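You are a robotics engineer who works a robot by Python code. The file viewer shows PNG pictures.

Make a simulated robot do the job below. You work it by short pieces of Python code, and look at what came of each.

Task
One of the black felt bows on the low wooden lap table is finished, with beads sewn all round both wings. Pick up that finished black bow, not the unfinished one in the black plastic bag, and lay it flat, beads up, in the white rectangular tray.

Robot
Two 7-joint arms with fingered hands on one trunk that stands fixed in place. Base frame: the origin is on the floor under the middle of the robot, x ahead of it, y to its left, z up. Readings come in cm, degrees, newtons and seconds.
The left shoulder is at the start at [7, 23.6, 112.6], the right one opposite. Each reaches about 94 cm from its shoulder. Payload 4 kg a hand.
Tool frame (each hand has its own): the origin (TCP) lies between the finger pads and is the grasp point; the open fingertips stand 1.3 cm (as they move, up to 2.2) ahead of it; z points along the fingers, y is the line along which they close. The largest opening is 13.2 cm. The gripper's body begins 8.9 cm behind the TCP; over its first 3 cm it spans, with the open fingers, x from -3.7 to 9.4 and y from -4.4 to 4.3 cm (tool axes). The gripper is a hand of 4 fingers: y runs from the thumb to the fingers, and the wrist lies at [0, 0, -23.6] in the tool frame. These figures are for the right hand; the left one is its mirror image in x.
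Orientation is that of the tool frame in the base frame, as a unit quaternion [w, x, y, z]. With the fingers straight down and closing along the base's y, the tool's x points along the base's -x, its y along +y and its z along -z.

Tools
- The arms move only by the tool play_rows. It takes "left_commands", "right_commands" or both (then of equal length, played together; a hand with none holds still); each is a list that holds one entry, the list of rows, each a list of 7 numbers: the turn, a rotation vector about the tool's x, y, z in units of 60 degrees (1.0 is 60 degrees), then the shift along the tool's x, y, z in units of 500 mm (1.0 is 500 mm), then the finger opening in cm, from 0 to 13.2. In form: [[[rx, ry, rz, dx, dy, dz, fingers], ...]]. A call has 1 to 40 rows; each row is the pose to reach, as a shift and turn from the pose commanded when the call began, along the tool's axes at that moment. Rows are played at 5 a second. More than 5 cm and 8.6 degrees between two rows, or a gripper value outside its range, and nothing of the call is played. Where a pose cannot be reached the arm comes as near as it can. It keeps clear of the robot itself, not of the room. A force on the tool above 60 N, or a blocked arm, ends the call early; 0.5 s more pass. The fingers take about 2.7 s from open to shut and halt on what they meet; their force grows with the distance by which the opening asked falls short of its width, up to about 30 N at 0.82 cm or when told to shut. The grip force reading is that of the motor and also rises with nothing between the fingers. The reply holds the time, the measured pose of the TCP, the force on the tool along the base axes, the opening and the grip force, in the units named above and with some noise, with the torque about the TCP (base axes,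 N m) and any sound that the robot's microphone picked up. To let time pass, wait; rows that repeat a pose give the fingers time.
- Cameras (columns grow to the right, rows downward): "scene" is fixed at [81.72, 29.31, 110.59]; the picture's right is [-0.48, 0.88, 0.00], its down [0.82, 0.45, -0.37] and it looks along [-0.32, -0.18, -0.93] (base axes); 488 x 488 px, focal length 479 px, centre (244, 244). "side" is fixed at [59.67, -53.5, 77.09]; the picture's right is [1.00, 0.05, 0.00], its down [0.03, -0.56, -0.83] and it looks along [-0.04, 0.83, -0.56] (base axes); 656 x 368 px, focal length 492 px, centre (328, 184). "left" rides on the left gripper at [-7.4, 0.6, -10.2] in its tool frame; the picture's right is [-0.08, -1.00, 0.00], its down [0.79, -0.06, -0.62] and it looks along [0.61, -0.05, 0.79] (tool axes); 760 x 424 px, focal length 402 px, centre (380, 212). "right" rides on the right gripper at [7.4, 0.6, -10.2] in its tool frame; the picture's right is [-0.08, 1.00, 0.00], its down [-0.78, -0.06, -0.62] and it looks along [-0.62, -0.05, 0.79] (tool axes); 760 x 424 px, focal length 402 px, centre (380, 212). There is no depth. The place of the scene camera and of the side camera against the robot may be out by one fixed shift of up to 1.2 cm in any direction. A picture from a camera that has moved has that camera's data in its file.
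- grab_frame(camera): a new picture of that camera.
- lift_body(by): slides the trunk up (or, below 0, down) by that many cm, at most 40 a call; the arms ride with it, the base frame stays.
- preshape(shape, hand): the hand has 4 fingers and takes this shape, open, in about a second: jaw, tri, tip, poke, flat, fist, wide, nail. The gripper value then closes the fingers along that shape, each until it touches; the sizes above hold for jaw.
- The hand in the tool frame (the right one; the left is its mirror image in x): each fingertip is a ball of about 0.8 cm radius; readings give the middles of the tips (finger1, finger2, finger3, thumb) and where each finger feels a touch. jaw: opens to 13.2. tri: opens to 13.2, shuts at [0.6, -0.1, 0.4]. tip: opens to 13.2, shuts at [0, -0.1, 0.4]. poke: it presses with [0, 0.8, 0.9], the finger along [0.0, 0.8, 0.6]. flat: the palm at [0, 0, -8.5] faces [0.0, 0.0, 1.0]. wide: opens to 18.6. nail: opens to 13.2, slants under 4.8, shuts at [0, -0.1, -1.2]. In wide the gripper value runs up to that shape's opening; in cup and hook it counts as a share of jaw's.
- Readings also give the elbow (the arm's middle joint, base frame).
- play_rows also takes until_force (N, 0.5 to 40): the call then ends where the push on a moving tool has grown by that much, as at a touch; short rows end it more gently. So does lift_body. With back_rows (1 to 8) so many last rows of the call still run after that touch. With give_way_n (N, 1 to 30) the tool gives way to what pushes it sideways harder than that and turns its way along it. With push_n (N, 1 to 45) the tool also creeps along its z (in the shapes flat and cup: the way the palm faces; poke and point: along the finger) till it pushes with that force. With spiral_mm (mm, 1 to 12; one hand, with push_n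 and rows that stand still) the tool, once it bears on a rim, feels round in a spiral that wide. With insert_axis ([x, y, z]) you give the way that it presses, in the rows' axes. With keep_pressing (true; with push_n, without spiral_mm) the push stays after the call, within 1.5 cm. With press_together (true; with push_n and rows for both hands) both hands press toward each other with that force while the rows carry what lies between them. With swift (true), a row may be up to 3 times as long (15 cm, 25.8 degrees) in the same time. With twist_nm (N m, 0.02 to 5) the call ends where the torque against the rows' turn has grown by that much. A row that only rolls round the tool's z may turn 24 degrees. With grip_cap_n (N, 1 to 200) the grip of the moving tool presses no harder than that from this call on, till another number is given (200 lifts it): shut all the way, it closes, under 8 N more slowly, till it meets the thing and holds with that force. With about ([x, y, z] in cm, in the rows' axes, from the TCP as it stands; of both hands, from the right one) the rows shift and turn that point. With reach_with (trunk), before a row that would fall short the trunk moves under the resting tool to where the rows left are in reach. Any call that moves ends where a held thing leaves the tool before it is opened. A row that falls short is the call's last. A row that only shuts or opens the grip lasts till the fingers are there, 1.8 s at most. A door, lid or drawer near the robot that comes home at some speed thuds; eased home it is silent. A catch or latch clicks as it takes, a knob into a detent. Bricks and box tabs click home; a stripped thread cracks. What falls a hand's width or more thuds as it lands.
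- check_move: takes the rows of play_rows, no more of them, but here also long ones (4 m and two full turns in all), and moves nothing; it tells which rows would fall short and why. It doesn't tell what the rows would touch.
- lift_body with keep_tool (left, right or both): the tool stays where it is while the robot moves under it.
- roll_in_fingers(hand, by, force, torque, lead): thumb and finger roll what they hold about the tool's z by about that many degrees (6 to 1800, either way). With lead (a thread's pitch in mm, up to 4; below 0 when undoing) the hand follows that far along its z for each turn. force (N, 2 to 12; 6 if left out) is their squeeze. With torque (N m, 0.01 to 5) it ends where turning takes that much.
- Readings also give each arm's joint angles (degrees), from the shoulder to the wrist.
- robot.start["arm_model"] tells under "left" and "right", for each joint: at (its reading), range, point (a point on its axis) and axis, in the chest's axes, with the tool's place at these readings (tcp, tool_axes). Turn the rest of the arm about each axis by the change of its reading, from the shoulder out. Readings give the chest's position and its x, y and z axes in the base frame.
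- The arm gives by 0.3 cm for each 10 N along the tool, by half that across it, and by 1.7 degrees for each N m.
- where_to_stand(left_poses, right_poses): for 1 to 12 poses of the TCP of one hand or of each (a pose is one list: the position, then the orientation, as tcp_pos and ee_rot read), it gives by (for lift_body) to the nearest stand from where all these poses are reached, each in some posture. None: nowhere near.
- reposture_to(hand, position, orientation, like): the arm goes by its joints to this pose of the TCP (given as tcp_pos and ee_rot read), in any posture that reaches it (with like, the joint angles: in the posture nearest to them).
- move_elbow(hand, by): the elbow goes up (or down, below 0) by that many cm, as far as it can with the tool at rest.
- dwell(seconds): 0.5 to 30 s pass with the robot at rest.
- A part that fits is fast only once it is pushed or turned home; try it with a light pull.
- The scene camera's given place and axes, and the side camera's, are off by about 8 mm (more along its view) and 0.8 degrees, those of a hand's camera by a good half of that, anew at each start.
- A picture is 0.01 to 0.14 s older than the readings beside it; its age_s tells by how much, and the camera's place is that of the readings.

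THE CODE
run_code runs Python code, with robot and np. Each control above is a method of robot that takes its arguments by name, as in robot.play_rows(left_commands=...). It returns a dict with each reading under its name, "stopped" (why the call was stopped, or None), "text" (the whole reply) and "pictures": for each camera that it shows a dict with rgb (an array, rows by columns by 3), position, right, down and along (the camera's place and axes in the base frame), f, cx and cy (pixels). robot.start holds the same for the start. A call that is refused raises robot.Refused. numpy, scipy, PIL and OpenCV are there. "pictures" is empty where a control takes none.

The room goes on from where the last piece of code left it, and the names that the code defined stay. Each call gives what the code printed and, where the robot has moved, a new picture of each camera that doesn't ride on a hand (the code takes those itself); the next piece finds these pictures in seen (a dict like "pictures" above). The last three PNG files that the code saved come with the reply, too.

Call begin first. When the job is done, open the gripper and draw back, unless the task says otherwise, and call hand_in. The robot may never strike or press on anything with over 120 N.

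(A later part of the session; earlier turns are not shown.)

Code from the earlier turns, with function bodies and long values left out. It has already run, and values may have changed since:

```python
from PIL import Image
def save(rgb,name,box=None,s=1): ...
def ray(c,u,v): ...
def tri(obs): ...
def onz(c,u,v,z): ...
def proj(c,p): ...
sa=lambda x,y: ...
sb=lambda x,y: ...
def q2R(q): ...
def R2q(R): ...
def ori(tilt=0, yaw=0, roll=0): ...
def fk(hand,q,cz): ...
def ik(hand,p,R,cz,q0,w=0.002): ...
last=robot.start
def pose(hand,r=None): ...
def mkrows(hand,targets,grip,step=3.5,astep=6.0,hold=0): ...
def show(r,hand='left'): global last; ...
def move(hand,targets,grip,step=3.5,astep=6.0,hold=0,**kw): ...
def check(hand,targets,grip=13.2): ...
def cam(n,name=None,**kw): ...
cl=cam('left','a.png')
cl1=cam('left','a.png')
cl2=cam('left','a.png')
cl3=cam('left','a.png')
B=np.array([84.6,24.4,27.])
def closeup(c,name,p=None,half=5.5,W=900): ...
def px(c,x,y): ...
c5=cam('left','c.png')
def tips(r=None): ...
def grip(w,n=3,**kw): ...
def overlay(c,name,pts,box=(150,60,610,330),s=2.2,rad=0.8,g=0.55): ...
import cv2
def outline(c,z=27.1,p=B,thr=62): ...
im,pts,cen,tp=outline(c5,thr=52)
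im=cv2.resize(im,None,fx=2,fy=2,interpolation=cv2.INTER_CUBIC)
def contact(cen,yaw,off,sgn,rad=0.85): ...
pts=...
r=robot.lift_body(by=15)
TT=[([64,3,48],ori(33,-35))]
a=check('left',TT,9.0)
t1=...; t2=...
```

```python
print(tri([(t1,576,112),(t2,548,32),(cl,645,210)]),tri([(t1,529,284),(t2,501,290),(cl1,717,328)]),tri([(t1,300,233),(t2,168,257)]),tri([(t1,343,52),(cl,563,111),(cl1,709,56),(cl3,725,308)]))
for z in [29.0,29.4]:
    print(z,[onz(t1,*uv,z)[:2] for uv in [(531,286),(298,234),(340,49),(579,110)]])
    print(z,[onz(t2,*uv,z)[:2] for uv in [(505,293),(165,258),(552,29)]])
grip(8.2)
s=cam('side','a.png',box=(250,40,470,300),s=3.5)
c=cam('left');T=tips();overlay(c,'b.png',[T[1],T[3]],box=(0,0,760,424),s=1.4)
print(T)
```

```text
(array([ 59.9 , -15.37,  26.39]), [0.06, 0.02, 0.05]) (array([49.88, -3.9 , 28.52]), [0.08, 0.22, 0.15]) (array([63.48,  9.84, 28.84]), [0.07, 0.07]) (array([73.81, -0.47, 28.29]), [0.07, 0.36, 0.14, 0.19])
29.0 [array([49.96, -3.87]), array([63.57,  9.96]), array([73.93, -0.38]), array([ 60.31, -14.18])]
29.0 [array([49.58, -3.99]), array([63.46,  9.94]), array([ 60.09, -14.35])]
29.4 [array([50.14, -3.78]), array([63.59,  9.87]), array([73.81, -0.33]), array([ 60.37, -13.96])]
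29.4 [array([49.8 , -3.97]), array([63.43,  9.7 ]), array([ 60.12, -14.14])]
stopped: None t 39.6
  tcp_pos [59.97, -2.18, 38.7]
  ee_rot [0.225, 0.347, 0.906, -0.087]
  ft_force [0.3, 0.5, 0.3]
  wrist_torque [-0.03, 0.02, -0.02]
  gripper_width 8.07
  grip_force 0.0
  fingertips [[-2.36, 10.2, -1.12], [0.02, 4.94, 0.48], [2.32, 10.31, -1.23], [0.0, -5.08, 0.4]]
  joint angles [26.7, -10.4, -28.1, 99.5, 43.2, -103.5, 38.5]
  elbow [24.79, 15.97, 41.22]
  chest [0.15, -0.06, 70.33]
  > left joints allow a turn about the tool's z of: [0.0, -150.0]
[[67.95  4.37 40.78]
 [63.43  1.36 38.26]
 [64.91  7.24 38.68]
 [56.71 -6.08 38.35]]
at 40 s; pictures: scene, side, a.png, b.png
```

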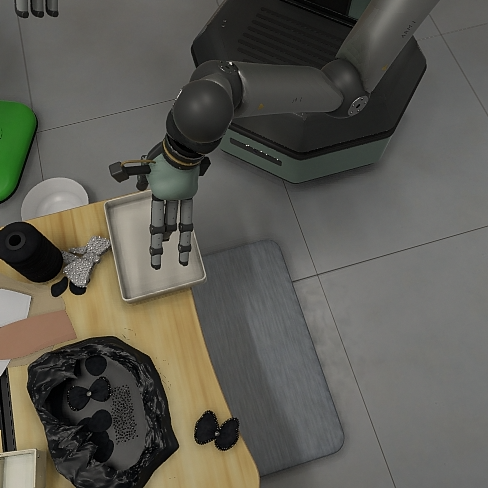

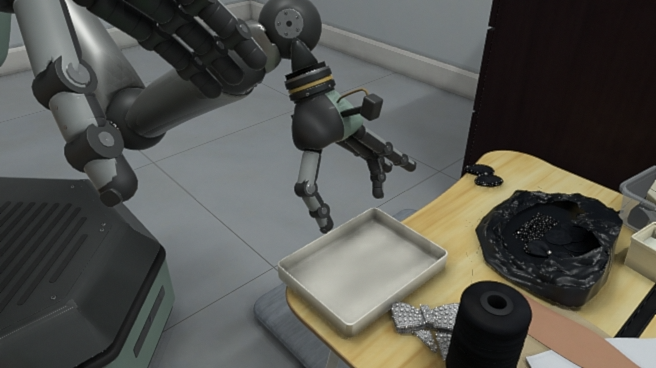

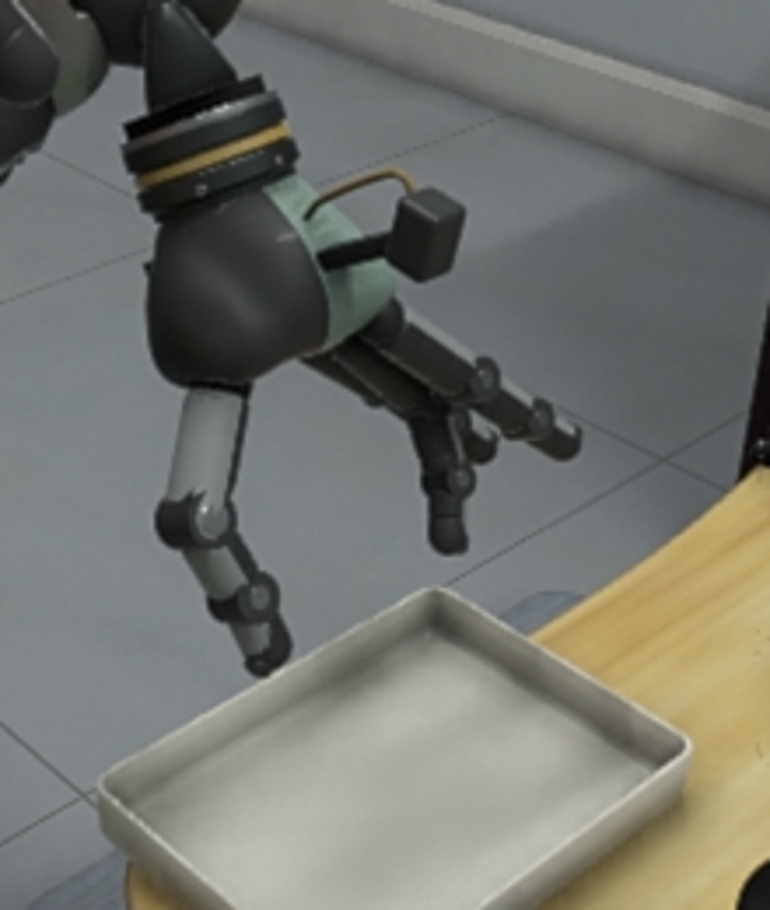

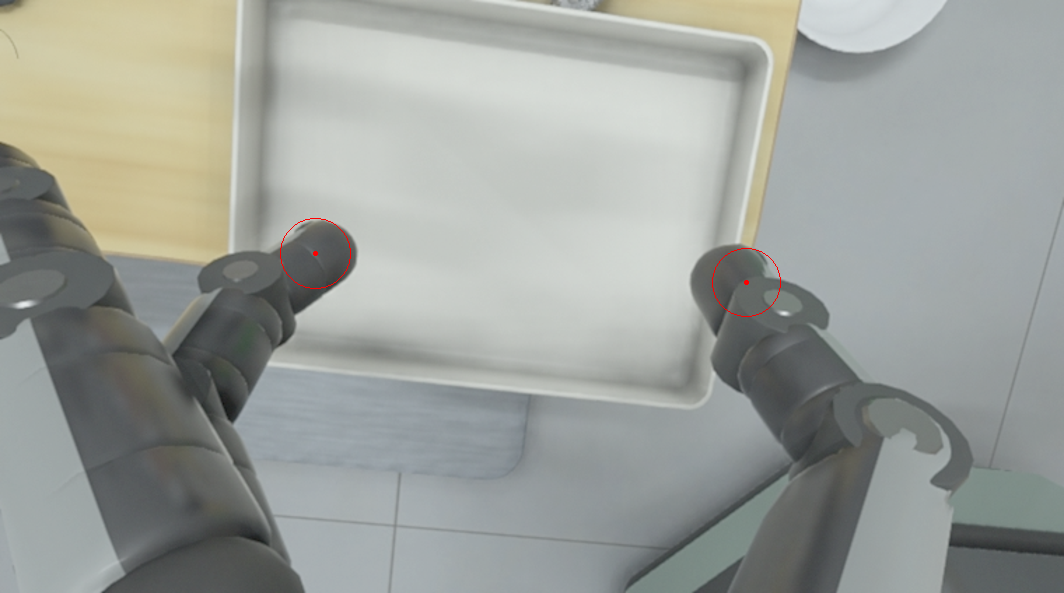

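```python
TT=[([66,4,48],ori(33,-30)),([82.5,24,52],ori(32,8))]
a=check('left',TT,9.0)
if 'every row' in a['text']:
    move('left',TT,9.2,hold=1)
    r=robot.lift_body(by=-16);show(r)
    move('left',[([84.2,23.95,32.0],ori(25,8))],9.2,step=1.5,hold=2)
    c7=cam('left');T=tips();print(T)
    Tl=T.copy();Tl[:,2]=27.2
    overlay(c7,'a.png',[T[1],T[3],Tl[1],Tl[3]],box=(150,40,610,330))
    im,pts,cen,tp=outline(c7,thr=52);print(cen)
```

```text
every row is in reach
left fingertips at the last pose, as now bent (base frame): [[82.4, 34.4, 54.4], [82.0, 29.0, 51.8], [78.5, 33.9, 52.0], [83.4, 19.1, 51.9]]
stopped: None t 42.6
  tcp_pos [82.42, 24.2, 52.4]
  ee_rot [0.277, -0.065, 0.958, 0.022]
  ft_force [0.2, -0.6, -0.1]
  wrist_torque [-0.01, -0.01, 0.0]
  gripper_width 8.78
  grip_force 0.1
  fingertips [[-2.36, 10.2, -1.12], [-0.02, 5.28, 0.5], [2.32, 10.31, -1.23], [0.0, -5.48, 0.42]]
  joint angles [62.6, -1.2, -10.6, 59.1, 45.4, -90.0, 60.9]
  elbow [39.26, 22.23, 57.23]
  chest [0.2, -0.03, 70.33]
  > left joints allow a turn about the tool's z of: [360.0, -180.0]
stopped: None t 45.1
  tcp_pos [82.42, 24.19, 36.33]
  ee_rot [0.278, -0.066, 0.958, 0.022]
  ft_force [-0.1, 0.4, -0.4]
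  wrist_torque [0.05, -0.01, 0.0]
  gripper_width 8.78
  grip_force 0.0
  fingertips [[-2.36, 10.2, -1.12], [-0.02, 5.28, 0.5], [2.32, 10.31, -1.23], [0.0, -5.48, 0.42]]
  joint angles [62.8, -1.3, -10.6, 58.9, 46.2, -89.9, 60.1]
  elbow [39.41, 22.27, 41.38]
  chest [0.15, -0.16, 54.31]
stopped: None t 46.4
  tcp_pos [84.21, 23.77, 31.83]
  ee_rot [0.214, -0.068, 0.974, 0.012]
  ft_force [0.7, 0.6, -0.1]
  wrist_torque [0.02, -0.03, 0.01]
  gripper_width 8.78
  grip_force 0.1
  fingertips [[-2.36, 10.2, -1.12], [-0.02, 5.28, 0.5], [2.32, 10.31, -1.23], [0.0, -5.48, 0.42]]
  joint angles [69.7, -4.3, -2.7, 39.5, 38.5, -83.5, 63.9]
  elbow [40.32, 20.84, 45.22]
  chest [0.16, -0.16, 54.31]
  > left joints allow a turn about the tool's z of: [330.0, -130.0]
[[84.46 34.11 33.78]
 [83.71 29.03 31.35]
 [80.19 33.62 31.92]
 [85.14 18.36 31.48]]
[84.2  23.77]
at 46 s; pictures: scene, side, a.png
```

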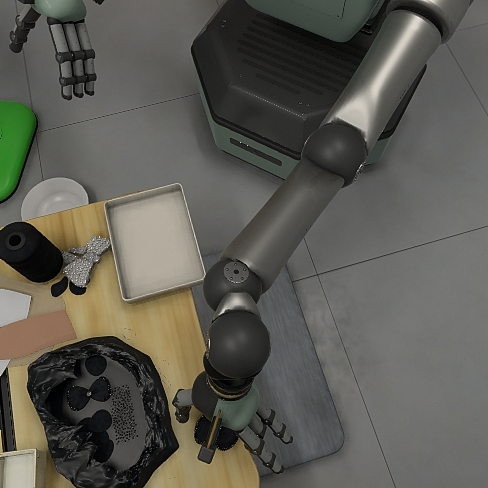

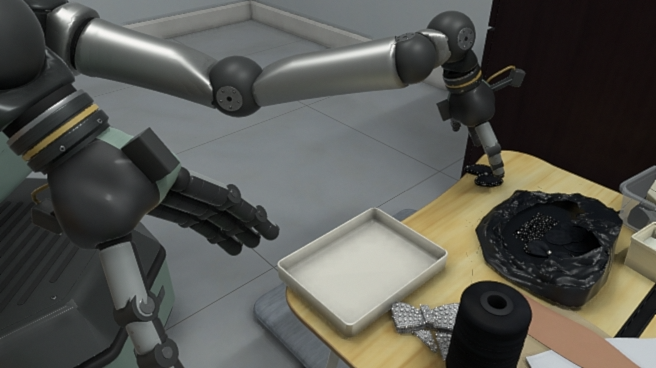

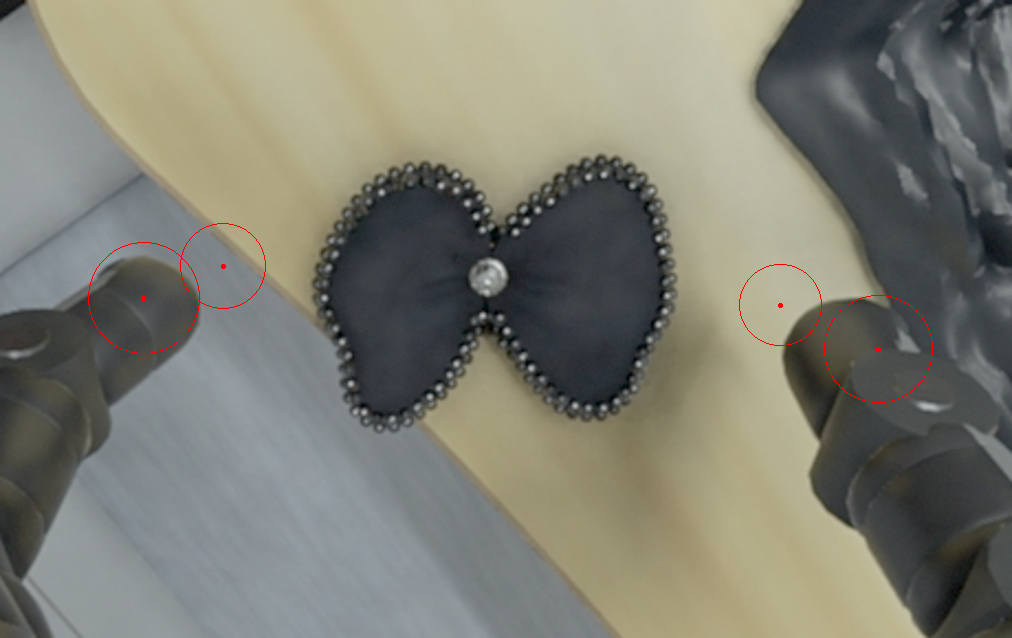

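```python
move('left',[([84.15,23.75,29.3],ori(25,8))],9.0,step=1.0,hold=2,until_force=4)
c8=cam('left');T=tips();print(T)
overlay(c8,'a.png',[T[1],T[3]],box=(150,40,610,330))
im,pts,cen,tp=outline(c8,thr=52);print(cen)
```

```text
stopped: None t 48.0
  tcp_pos [84.01, 23.87, 29.36]
  ee_rot [0.216, -0.068, 0.974, 0.014]
  ft_force [0.7, 0.2, 0.8]
  wrist_torque [0.01, -0.04, 0.04]
  gripper_width 8.97
  grip_force 0.1
  fingertips [[-2.36, 10.2, -1.12], [-0.02, 5.28, 0.5], [2.32, 10.31, -1.23], [-0.05, -5.4, 0.47]]
  joint angles [67.0, -4.8, -1.7, 40.6, 38.4, -80.9, 63.6]
  elbow [40.27, 20.63, 43.63]
  chest [0.16, -0.16, 54.31]
  > left joints allow a turn about the tool's z of: [340.0, -140.0]
[[84.25 34.21 31.35]
 [83.51 29.13 28.9 ]
 [79.98 33.72 29.47]
 [85.   18.55 28.97]]
[84.25 23.79]
at 48 s; pictures: scene, side, a.png
```

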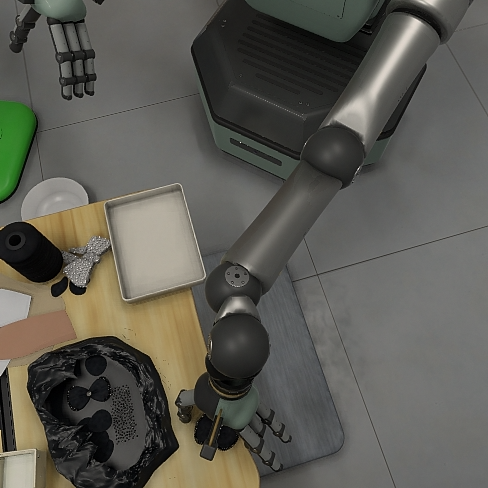

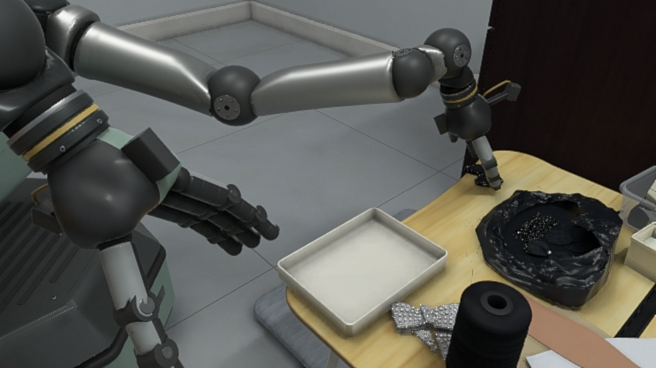

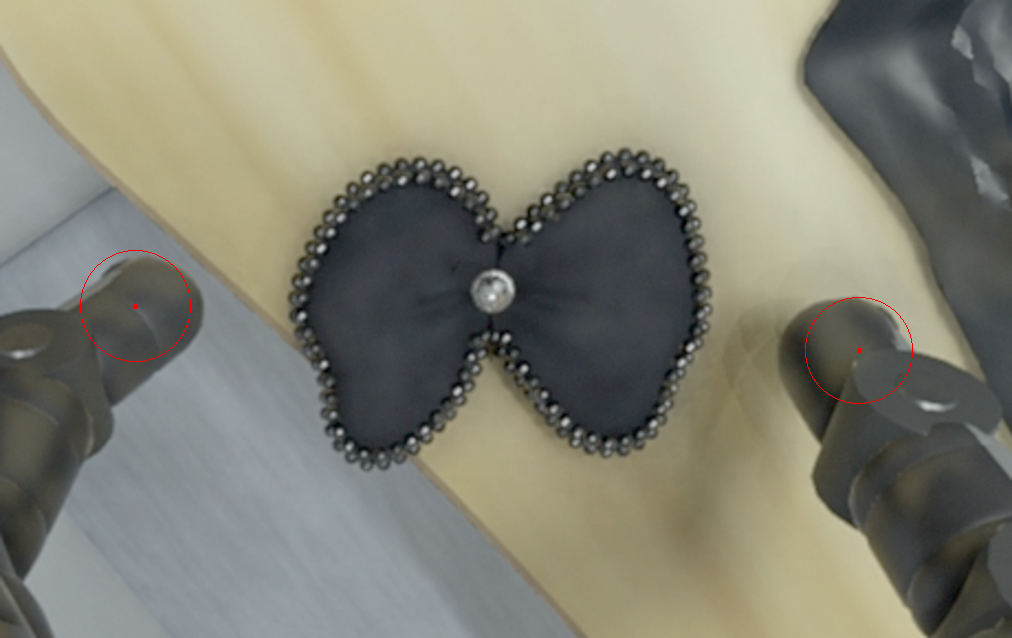

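```python
move('left',[([84.05,23.78,26.9],ori(25,8))],9.0,step=0.15,until_force=2.0)
r=robot.dwell(seconds=0.6);show(r)
c9=cam('left');T=tips();print(T)
overlay(c9,'a.png',[T[1],T[3]],box=(150,40,610,330))
s=cam('side','b.png',box=(440,130,540,210),s=9)
```

```text
stopped: stopped in row 9 (left hand): the force on the tool changed by as much as was asked; the commanded pose now lies on the row's line, as far along as the tool got t 50.3
  tcp_pos [84.08, 23.84, 28.38]
  ee_rot [0.216, -0.068, 0.974, 0.013]
  ft_force [-0.2, 0.5, 0.4]
  wrist_torque [-0.02, 0.0, -0.03]
  gripper_width 8.97
  grip_force 0.0
  fingertips [[-2.36, 10.2, -1.12], [-0.02, 5.28, 0.5], [2.32, 10.31, -1.23], [-0.05, -5.4, 0.47]]
  joint angles [66.4, -5.0, -0.8, 40.3, 37.9, -79.7, 63.6]
  elbow [39.7, 20.69, 43.42]
  chest [0.16, -0.17, 54.31]
  > left_touch: [-, -, -, [0.56, -6.12, 1.26]]
  > left joints allow a turn about the tool's z of: [340.0, -140.0]
  > stopped in row 9 (left hand): the force on the tool changed by as much as was asked; the commanded pose now lies on the row's line, as far along as the tool got
stopped: None t 50.9
  tcp_pos [83.99, 23.83, 28.55]
  ee_rot [0.215, -0.07, 0.974, 0.018]
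  ft_force [-0.1, 0.3, -0.5]
  wrist_torque [0.02, -0.04, 0.01]
  gripper_width 8.94
  grip_force 0.1
  fingertips [[-2.36, 10.2, -1.12], [-0.02, 5.28, 0.5], [2.32, 10.31, -1.23], [-0.02, -5.53, 0.44]]
  joint angles [66.8, -5.0, -1.5, 39.5, 38.2, -79.7, 64.1]
  elbow [40.18, 20.4, 43.71]
  chest [0.16, -0.17, 54.31]
[[84.17 34.15 30.61]
 [83.46 29.09 28.13]
 [79.91 33.65 28.74]
 [84.99 18.39 28.13]]
at 51 s; pictures: scene, side, a.png, b.png
```

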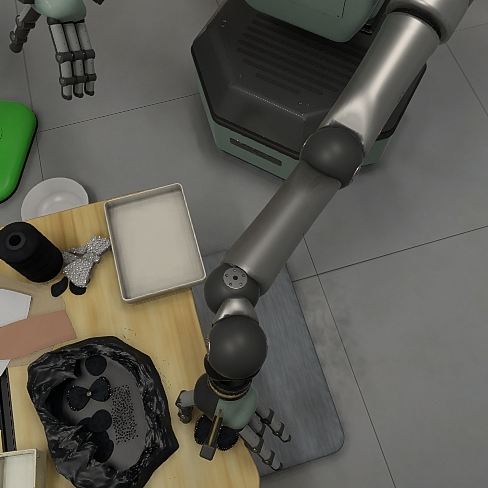

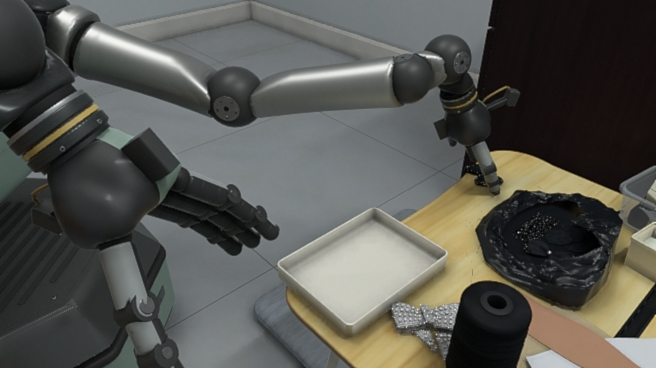

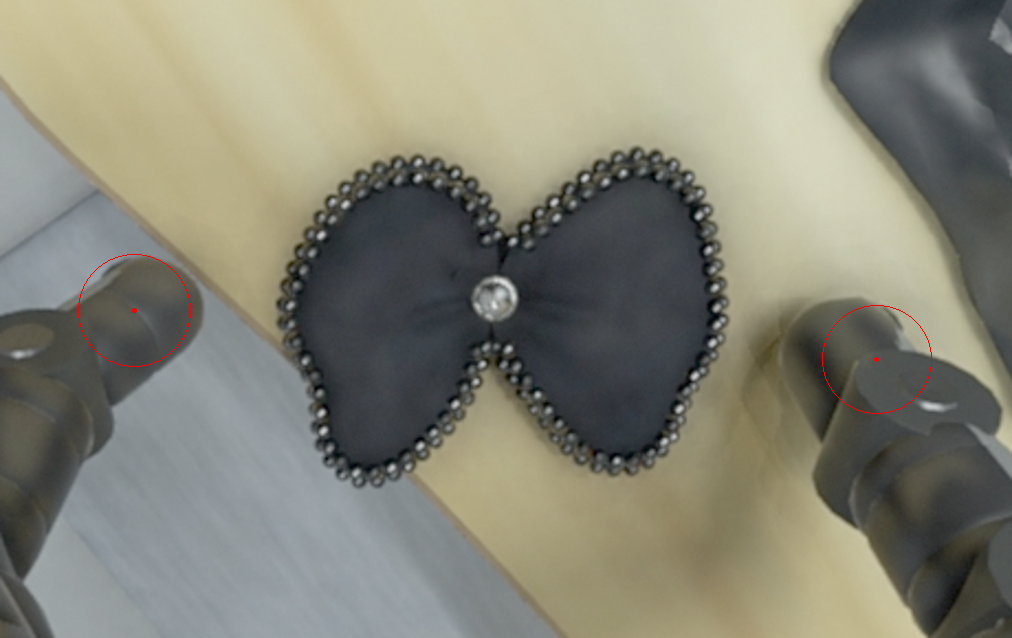

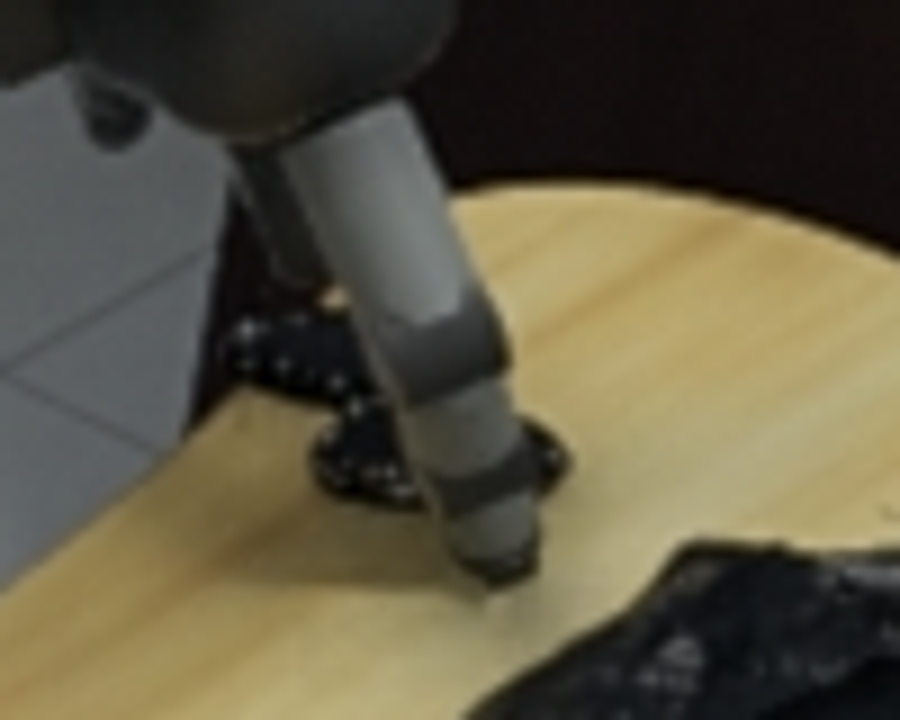

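```python
move('left',[([84.12,23.8,28.45],ori(25,8))],9.0,step=0.15,hold=1,until_force=3.0)
grip(7.8,n=2,grip_cap_n=4)
c=cam('left');overlay(c,'a.png',[],box=(150,40,610,330))
grip(5.8,n=6,grip_cap_n=4)
r=robot.dwell(seconds=0.8);show(r)
c10=cam('left');T=tips();print(T)
overlay(c10,'b.png',[],box=(150,40,610,330))
s=cam('side','c.png',box=(440,130,540,210),s=9)
```

```text
stopped: stopped in row 3 (left hand): the force on the tool changed by as much as was asked; the commanded pose now lies on the row's line, as far along as the tool got t 52.2
  tcp_pos [84.24, 23.78, 28.36]
  ee_rot [0.216, -0.067, 0.974, 0.009]
  ft_force [-0.6, -1.4, 1.1]
  wrist_torque [-0.03, 0.03, -0.02]
  gripper_width 8.94
  grip_force 0.1
  fingertips [[-2.36, 10.2, -1.12], [-0.02, 5.28, 0.5], [2.32, 10.31, -1.23], [-0.02, -5.53, 0.44]]
  joint angles [66.6, -5.1, 0.0, 39.9, 37.4, -79.4, 63.7]
  elbow [39.68, 20.46, 43.54]
  chest [0.16, -0.17, 54.31]
  > left_touch: [-, -, -, [0.6, -6.03, 1.25]]
  > left joints allow a turn about the tool's z of: [340.0, -140.0]
  > stopped in row 3 (left hand): the force on the tool changed by as much as was asked; the commanded pose now lies on the row's line, as far along as the tool got
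stopped: stopped in row 2 (left hand): the held thing left the tool; the commanded pose is now the measured one t 53.8
  tcp_pos [84.15, 23.83, 28.45]
  ee_rot [0.216, -0.066, 0.974, 0.01]
  ft_force [0.0, 0.3, 0.3]
  wrist_torque [0.0, 0.01, -0.02]
  gripper_width 7.82
  grip_force 0.0
  fingertips [[-2.31, 10.28, -1.23], [-0.05, 4.76, 0.49], [2.32, 10.31, -1.23], [-0.03, -4.87, 0.27]]
  joint angles [66.4, -5.0, -0.3, 40.2, 37.7, -79.7, 63.5]
  elbow [39.72, 20.56, 43.41]
  chest [0.16, -0.16, 54.3]
  > left joints allow a turn about the tool's z of: [340.0, -140.0]
  > stopped in row 2 (left hand): the held thing left the tool; the commanded pose is now the measured one
stopped: None t 56.5
  tcp_pos [84.11, 23.92, 28.43]
  ee_rot [0.217, -0.066, 0.974, 0.012]
  ft_force [0.1, -0.6, 2.4]
  wrist_torque [0.03, 0.01, 0.02]
  gripper_width 5.86
  grip_force 0.7
  fingertips [[-2.34, 9.61, -0.58], [-0.03, 3.89, 0.53], [2.33, 9.79, -0.9], [-0.05, -3.64, 0.39]]
  joint angles [66.4, -5.0, -0.5, 40.3, 37.7, -79.7, 63.5]
  elbow [39.72, 20.56, 43.41]
  chest [0.15, -0.17, 54.31]
  > left_touch: [-, [0.26, 3.87, 1.16], -, [0.18, -3.15, 0.86]]
  > left joints allow a turn about the tool's z of: [340.0, -140.0]
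stopped: None t 57.3
  tcp_pos [84.11, 23.94, 28.42]
  ee_rot [0.217, -0.067, 0.974, 0.012]
  ft_force [0.2, 0.5, 2.3]
  wrist_torque [0.07, -0.04, -0.01]
  gripper_width 5.8
  grip_force 0.6
  fingertips [[-2.37, 9.82, -0.82], [-0.03, 3.89, 0.53], [2.38, 9.93, -0.88], [-0.05, -3.64, 0.39]]
  joint angles [66.4, -5.0, -0.4, 40.3, 37.7, -79.7, 63.5]
  elbow [39.72, 20.56, 43.41]
  chest [0.15, -0.17, 54.31]
  > left_touch: [-, [0.31, 3.82, 1.25], -, [0.24, -3.22, 0.96]]
[[84.56 33.92 30.11]
 [83.83 27.83 27.93]
 [80.26 33.43 28.15]
 [84.81 20.36 28.11]]
at 57 s; pictures: scene, side, a.png, b.png, c.png
```

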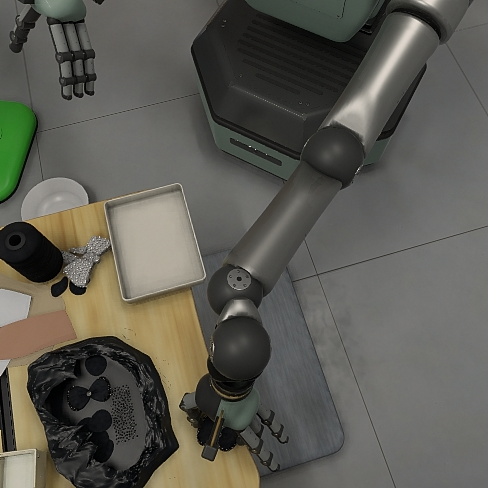

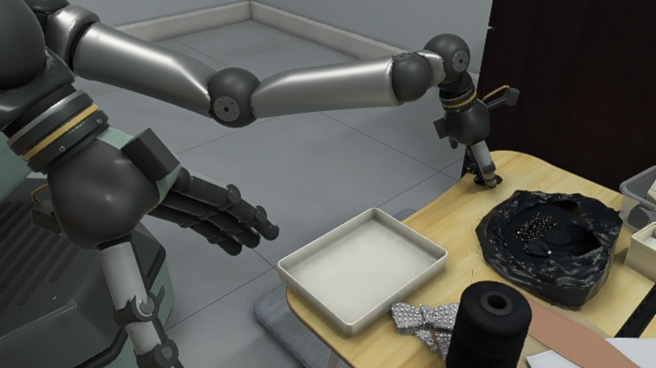

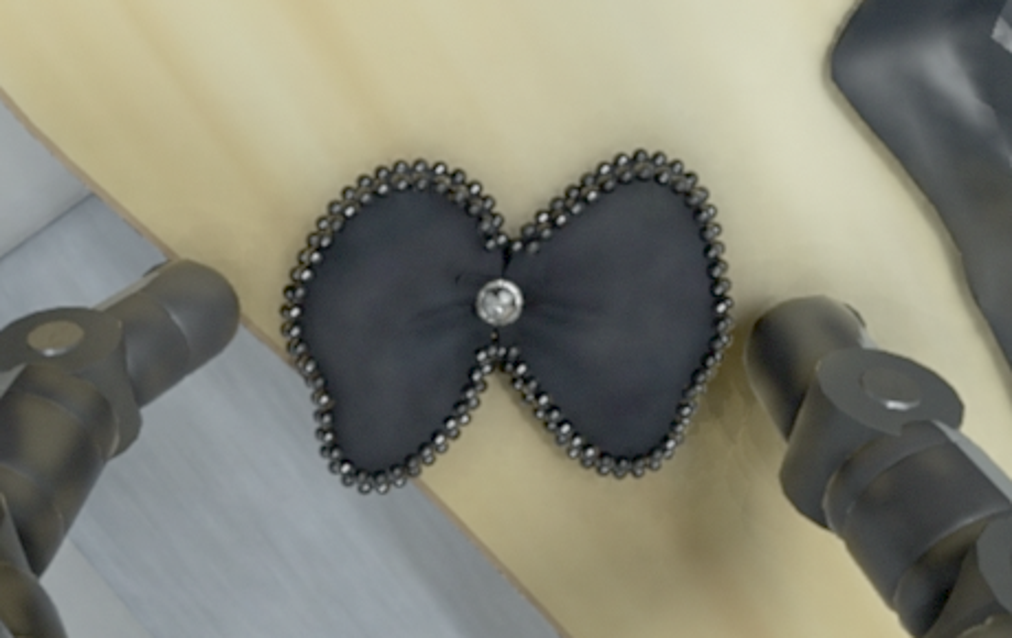

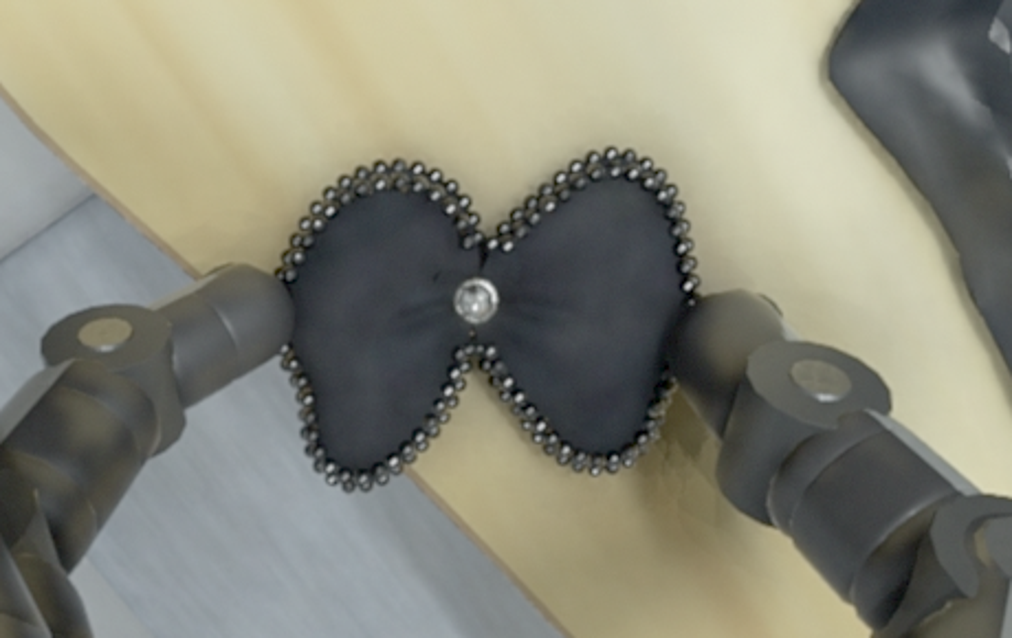

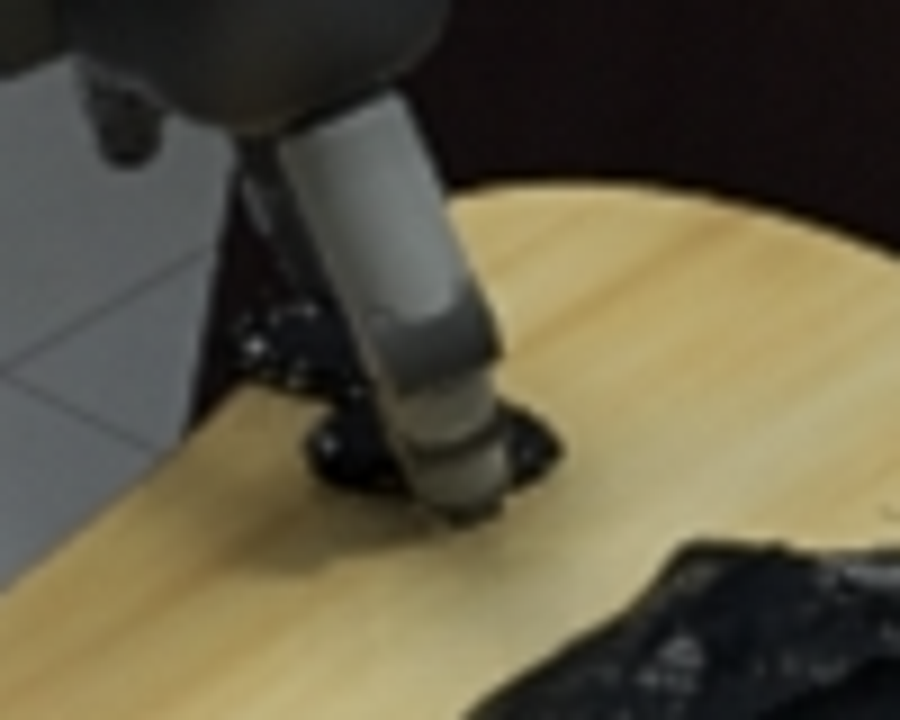

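```python
grip(5.1,n=4,grip_cap_n=4)
r=robot.dwell(seconds=0.6);show(r)
c11=cam('left');T=tips();print(T)
overlay(c11,'b.png',[],box=(220,70,530,300),s=3.2)
s=cam('side','c.png',box=(440,130,540,210),s=9)
```

```text
stopped: None t 58.6
  tcp_pos [84.1, 23.96, 28.42]
  ee_rot [0.217, -0.067, 0.974, 0.012]
  ft_force [0.3, 0.7, 1.9]
  wrist_torque [0.07, 0.02, 0.01]
  gripper_width 5.55
  grip_force 4.1
  fingertips [[-2.28, 8.99, -0.18], [-0.07, 3.69, 0.52], [2.3, 8.74, -0.14], [-0.01, -3.52, 0.37]]
  joint angles [66.4, -4.9, -0.5, 40.3, 37.7, -79.8, 63.5]
  elbow [39.72, 20.56, 43.41]
  chest [0.15, -0.17, 54.31]
  > left_touch: [-, [0.26, 3.51, 1.06], -, [0.19, -3.0, 0.91]]
  > left joints allow a turn about the tool's z of: [340.0, -140.0]
stopped: None t 59.2
  tcp_pos [84.1, 23.95, 28.42]
  ee_rot [0.217, -0.067, 0.974, 0.012]
  ft_force [-0.6, 0.6, 2.7]
  wrist_torque [0.04, 0.01, -0.01]
  gripper_width 5.5
  grip_force 3.9
  fingertips [[-2.23, 8.78, -0.09], [0.12, 3.66, 0.54], [2.3, 8.74, -0.14], [-0.04, -3.51, 0.31]]
  joint angles [66.4, -4.9, -0.5, 40.3, 37.7, -79.8, 63.5]
  elbow [39.72, 20.56, 43.41]
  chest [0.15, -0.17, 54.31]
  > left_touch: [-, [0.33, 3.42, 1.15], -, [0.16, -2.97, 0.91]]
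[[84.87 32.92 29.4 ]
 [83.72 27.59 27.86]
 [80.79 32.31 27.52]
 [84.74 20.49 28.18]]
at 59 s; pictures: scene, side, b.png, c.png
```

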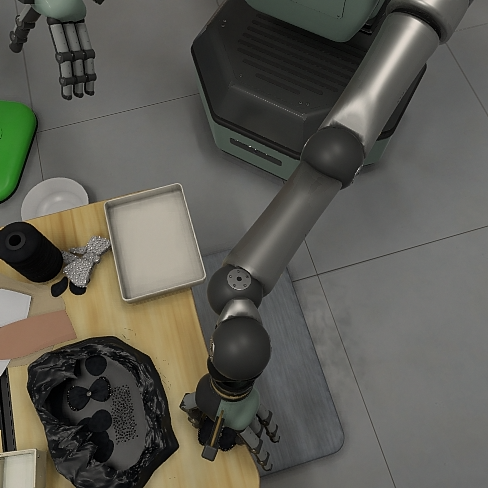

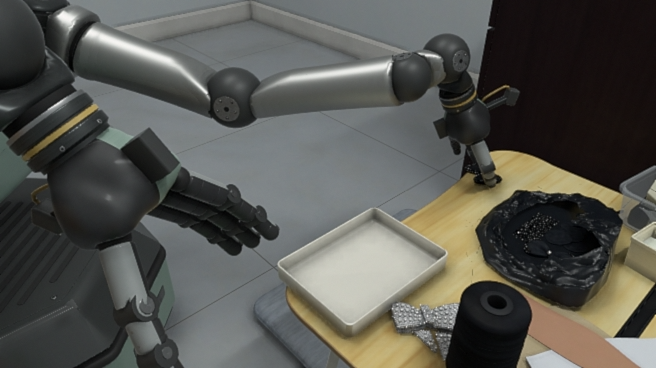

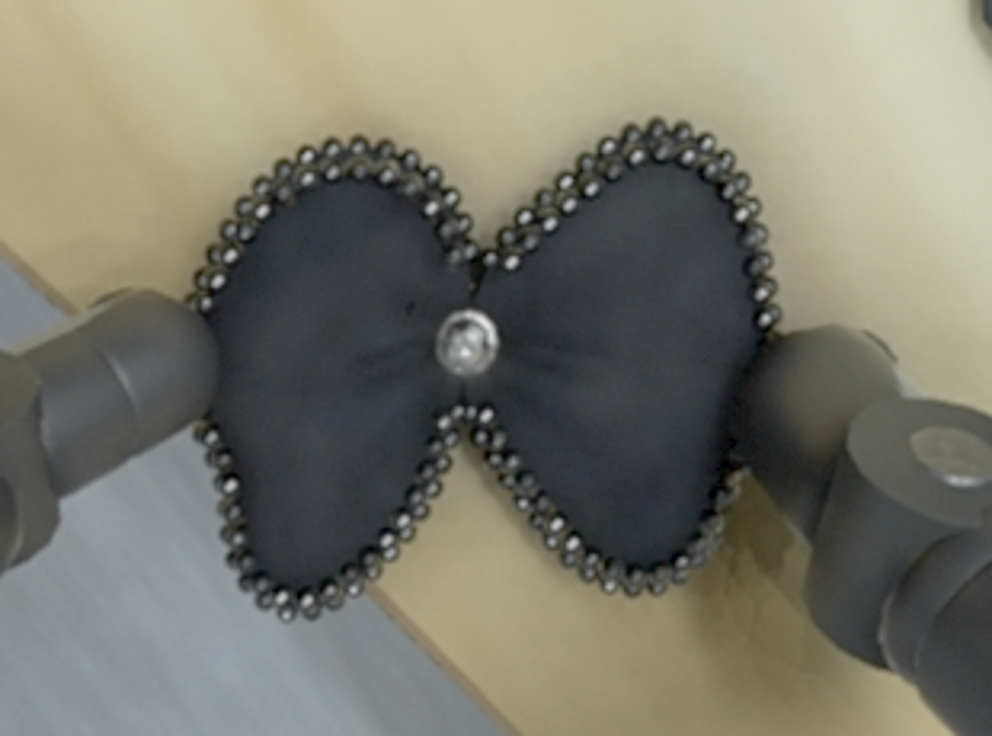

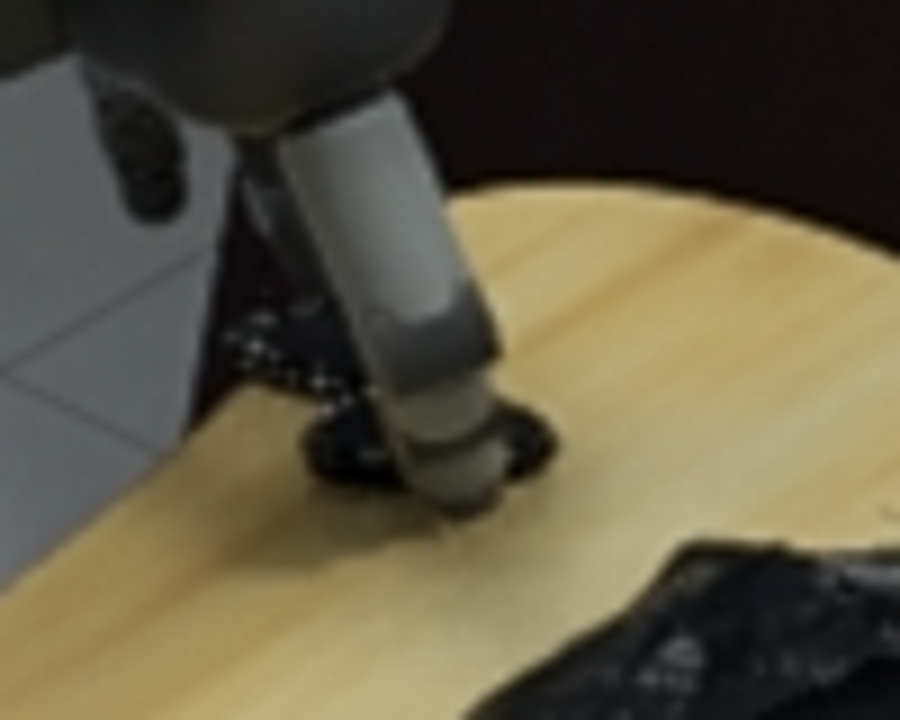

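```python
p,R=pose('left')
move('left',[(p+[0,0,1.2],R)],5.1,step=0.15,hold=2,grip_cap_n=4)
c12=cam('left');T=tips();print(T)
overlay(c12,'b.png',[],box=(220,70,530,300),s=3.2)
s=cam('side','c.png',box=(440,130,540,210),s=9)
```

```text
stopped: None t 61.3
  tcp_pos [83.96, 23.82, 29.59]
  ee_rot [0.217, -0.066, 0.974, 0.01]
  ft_force [0.0, 0.2, 0.3]
  wrist_torque [0.01, -0.01, 0.0]
  gripper_width 5.29
  grip_force 4.1
  fingertips [[-2.23, 8.78, -0.09], [0.01, 3.58, 0.49], [2.3, 8.74, -0.14], [-0.07, -3.33, 0.32]]
  joint angles [67.1, -4.8, -1.3, 40.8, 38.5, -81.2, 63.2]
  elbow [39.97, 20.58, 43.91]
  chest [0.16, -0.16, 54.31]
  > left_touch: [-, [0.06, 3.11, 0.78], -, [0.08, -2.74, 0.6]]
  > left joints allow a turn about the tool's z of: [340.0, -140.0]
[[84.76 32.79 30.54]
 [83.68 27.39 29.11]
 [80.68 32.19 28.66]
 [84.6  20.54 29.36]]
at 61 s; pictures: scene, side, b.png, c.png
```

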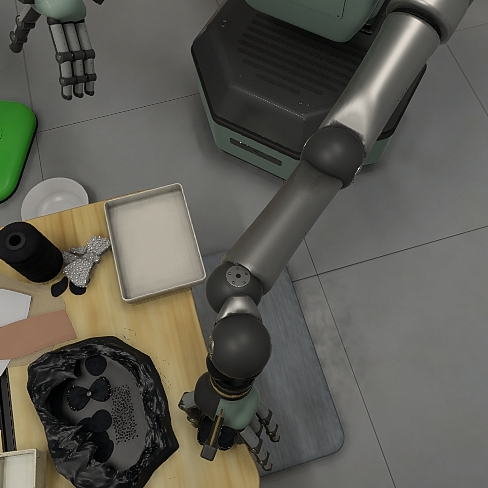

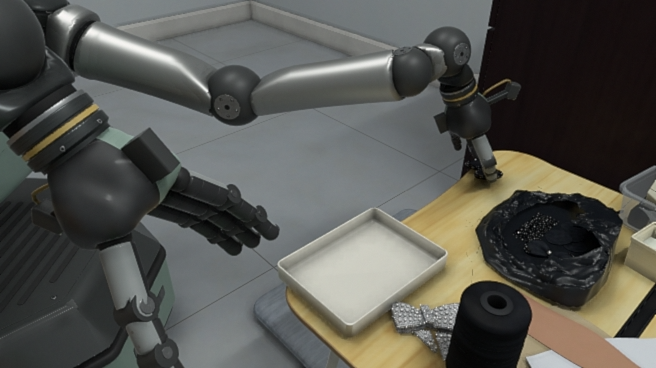

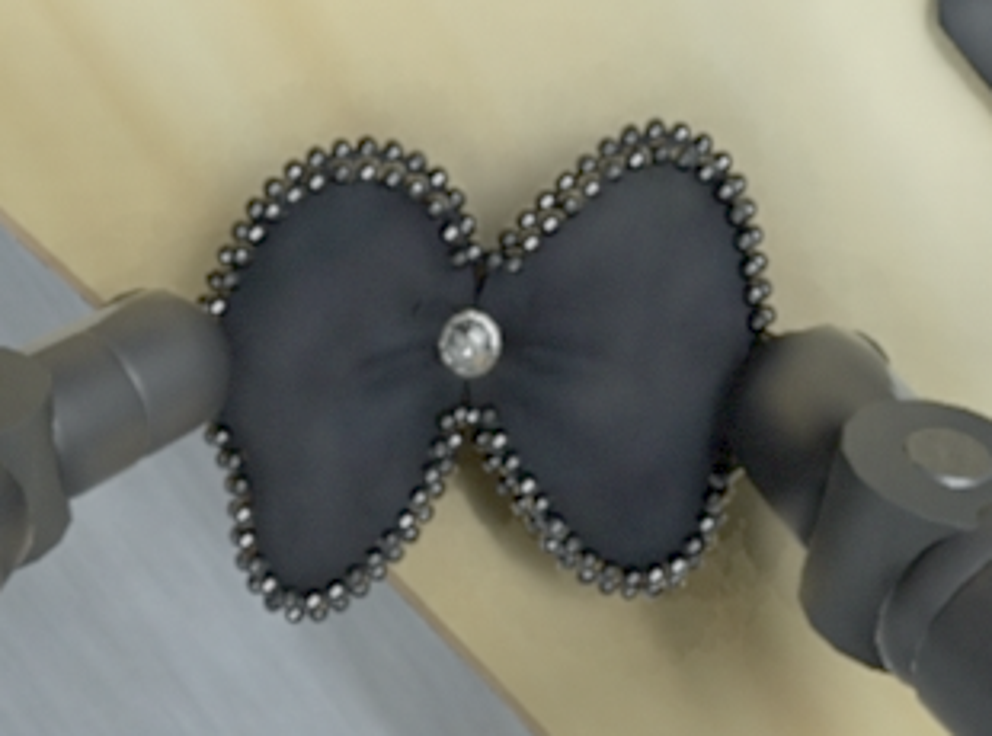

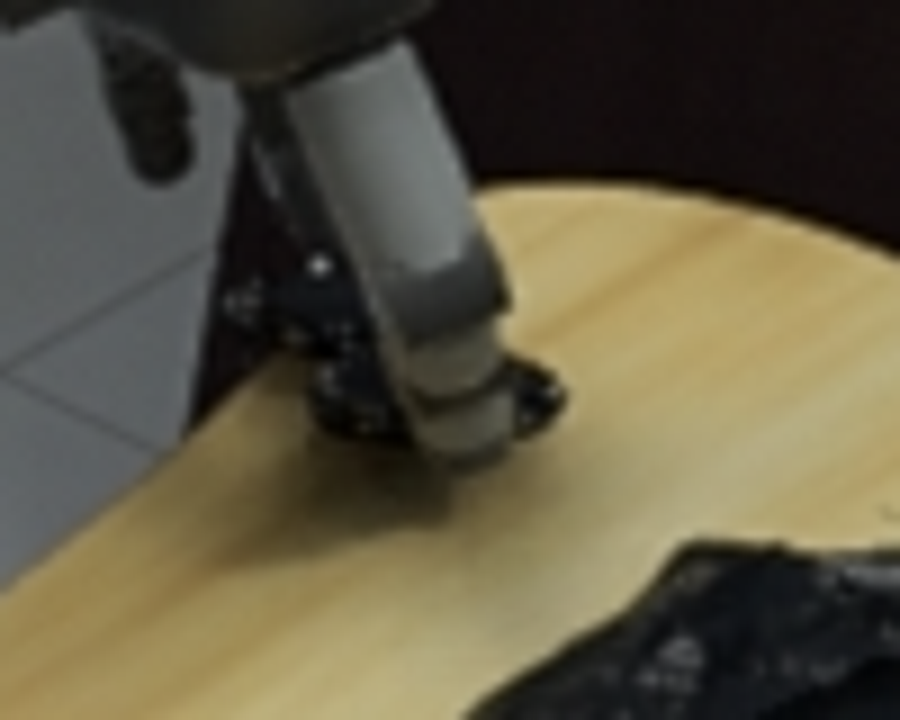

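```python
p,R=pose('left')
move('left',[([83.3,22.6,31.0],R)],5.1,step=0.4,grip_cap_n=4)
r=robot.dwell(seconds=1.5);show(r)
c=cam('left');overlay(c,'a.png',[],box=(220,70,530,300),s=3.2)
if r['left_grip_force']>2 and r['left_gripper_width']>5.12:
    move('left',[([82.5,22,36.5],R)],5.1,step=0.8,hold=1,grip_cap_n=4)
    c13=cam('left');overlay(c13,'b.png',[],box=(220,70,530,300),s=3.2)
    s=cam('side','c.png',box=(420,90,540,210),s=7)
```

```text
stopped: None t 62.8
  tcp_pos [83.31, 22.54, 31.02]
  ee_rot [0.217, -0.066, 0.974, 0.011]
  ft_force [0.5, 0.0, -0.3]
  wrist_torque [0.03, -0.01, 0.03]
  gripper_width 5.29
  grip_force 4.4
  fingertips [[-2.23, 8.78, -0.09], [0.01, 3.58, 0.49], [2.3, 8.74, -0.14], [-0.07, -3.33, 0.32]]
  joint angles [66.9, -5.1, -4.1, 43.3, 41.1, -84.2, 62.7]
  elbow [40.22, 20.12, 43.42]
  chest [0.16, -0.17, 54.31]
  > left_touch: [-, [0.11, 3.02, 0.79], -, [0.22, -2.77, 0.65]]
  > left joints allow a turn about the tool's z of: [350.0, -140.0]
stopped: None t 64.3
  tcp_pos [83.31, 22.55, 31.01]
  ee_rot [0.217, -0.066, 0.974, 0.01]
  ft_force [-0.1, 0.3, -0.4]
  wrist_torque [0.02, -0.01, -0.02]
  gripper_width 5.25
  grip_force 4.0
  fingertips [[-2.23, 8.78, -0.09], [0.01, 3.58, 0.49], [2.3, 8.74, -0.14], [-0.07, -3.33, 0.32]]
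  joint angles [66.9, -5.1, -4.1, 43.3, 41.1, -84.2, 62.7]
  elbow [40.22, 20.12, 43.42]
  chest [0.16, -0.17, 54.31]
  > left_touch: [-, [0.17, 3.04, 0.82], -, [0.05, -2.79, 0.7]]
stopped: None t 66.3
  tcp_pos [82.75, 22.12, 36.59]
  ee_rot [0.217, -0.067, 0.974, 0.01]
  ft_force [0.4, 0.3, 0.6]
  wrist_torque [0.04, 0.04, -0.01]
  gripper_width 5.17
  grip_force 2.7
  fingertips [[-2.41, 9.52, -0.66], [0.02, 3.49, 0.48], [2.28, 9.38, -0.55], [-0.04, -3.42, 0.4]]
  joint angles [70.4, -3.7, -9.4, 45.7, 44.5, -91.9, 62.0]
  elbow [40.84, 20.98, 45.54]
  chest [0.16, -0.17, 54.31]
  > left_touch: [-, [0.11, 2.92, 0.83], -, [0.16, -2.73, 0.8]]
  > left joints allow a turn about the tool's z of: [350.0, -150.0]
at 66 s; pictures: scene, side, a.png, b.png, c.png
```

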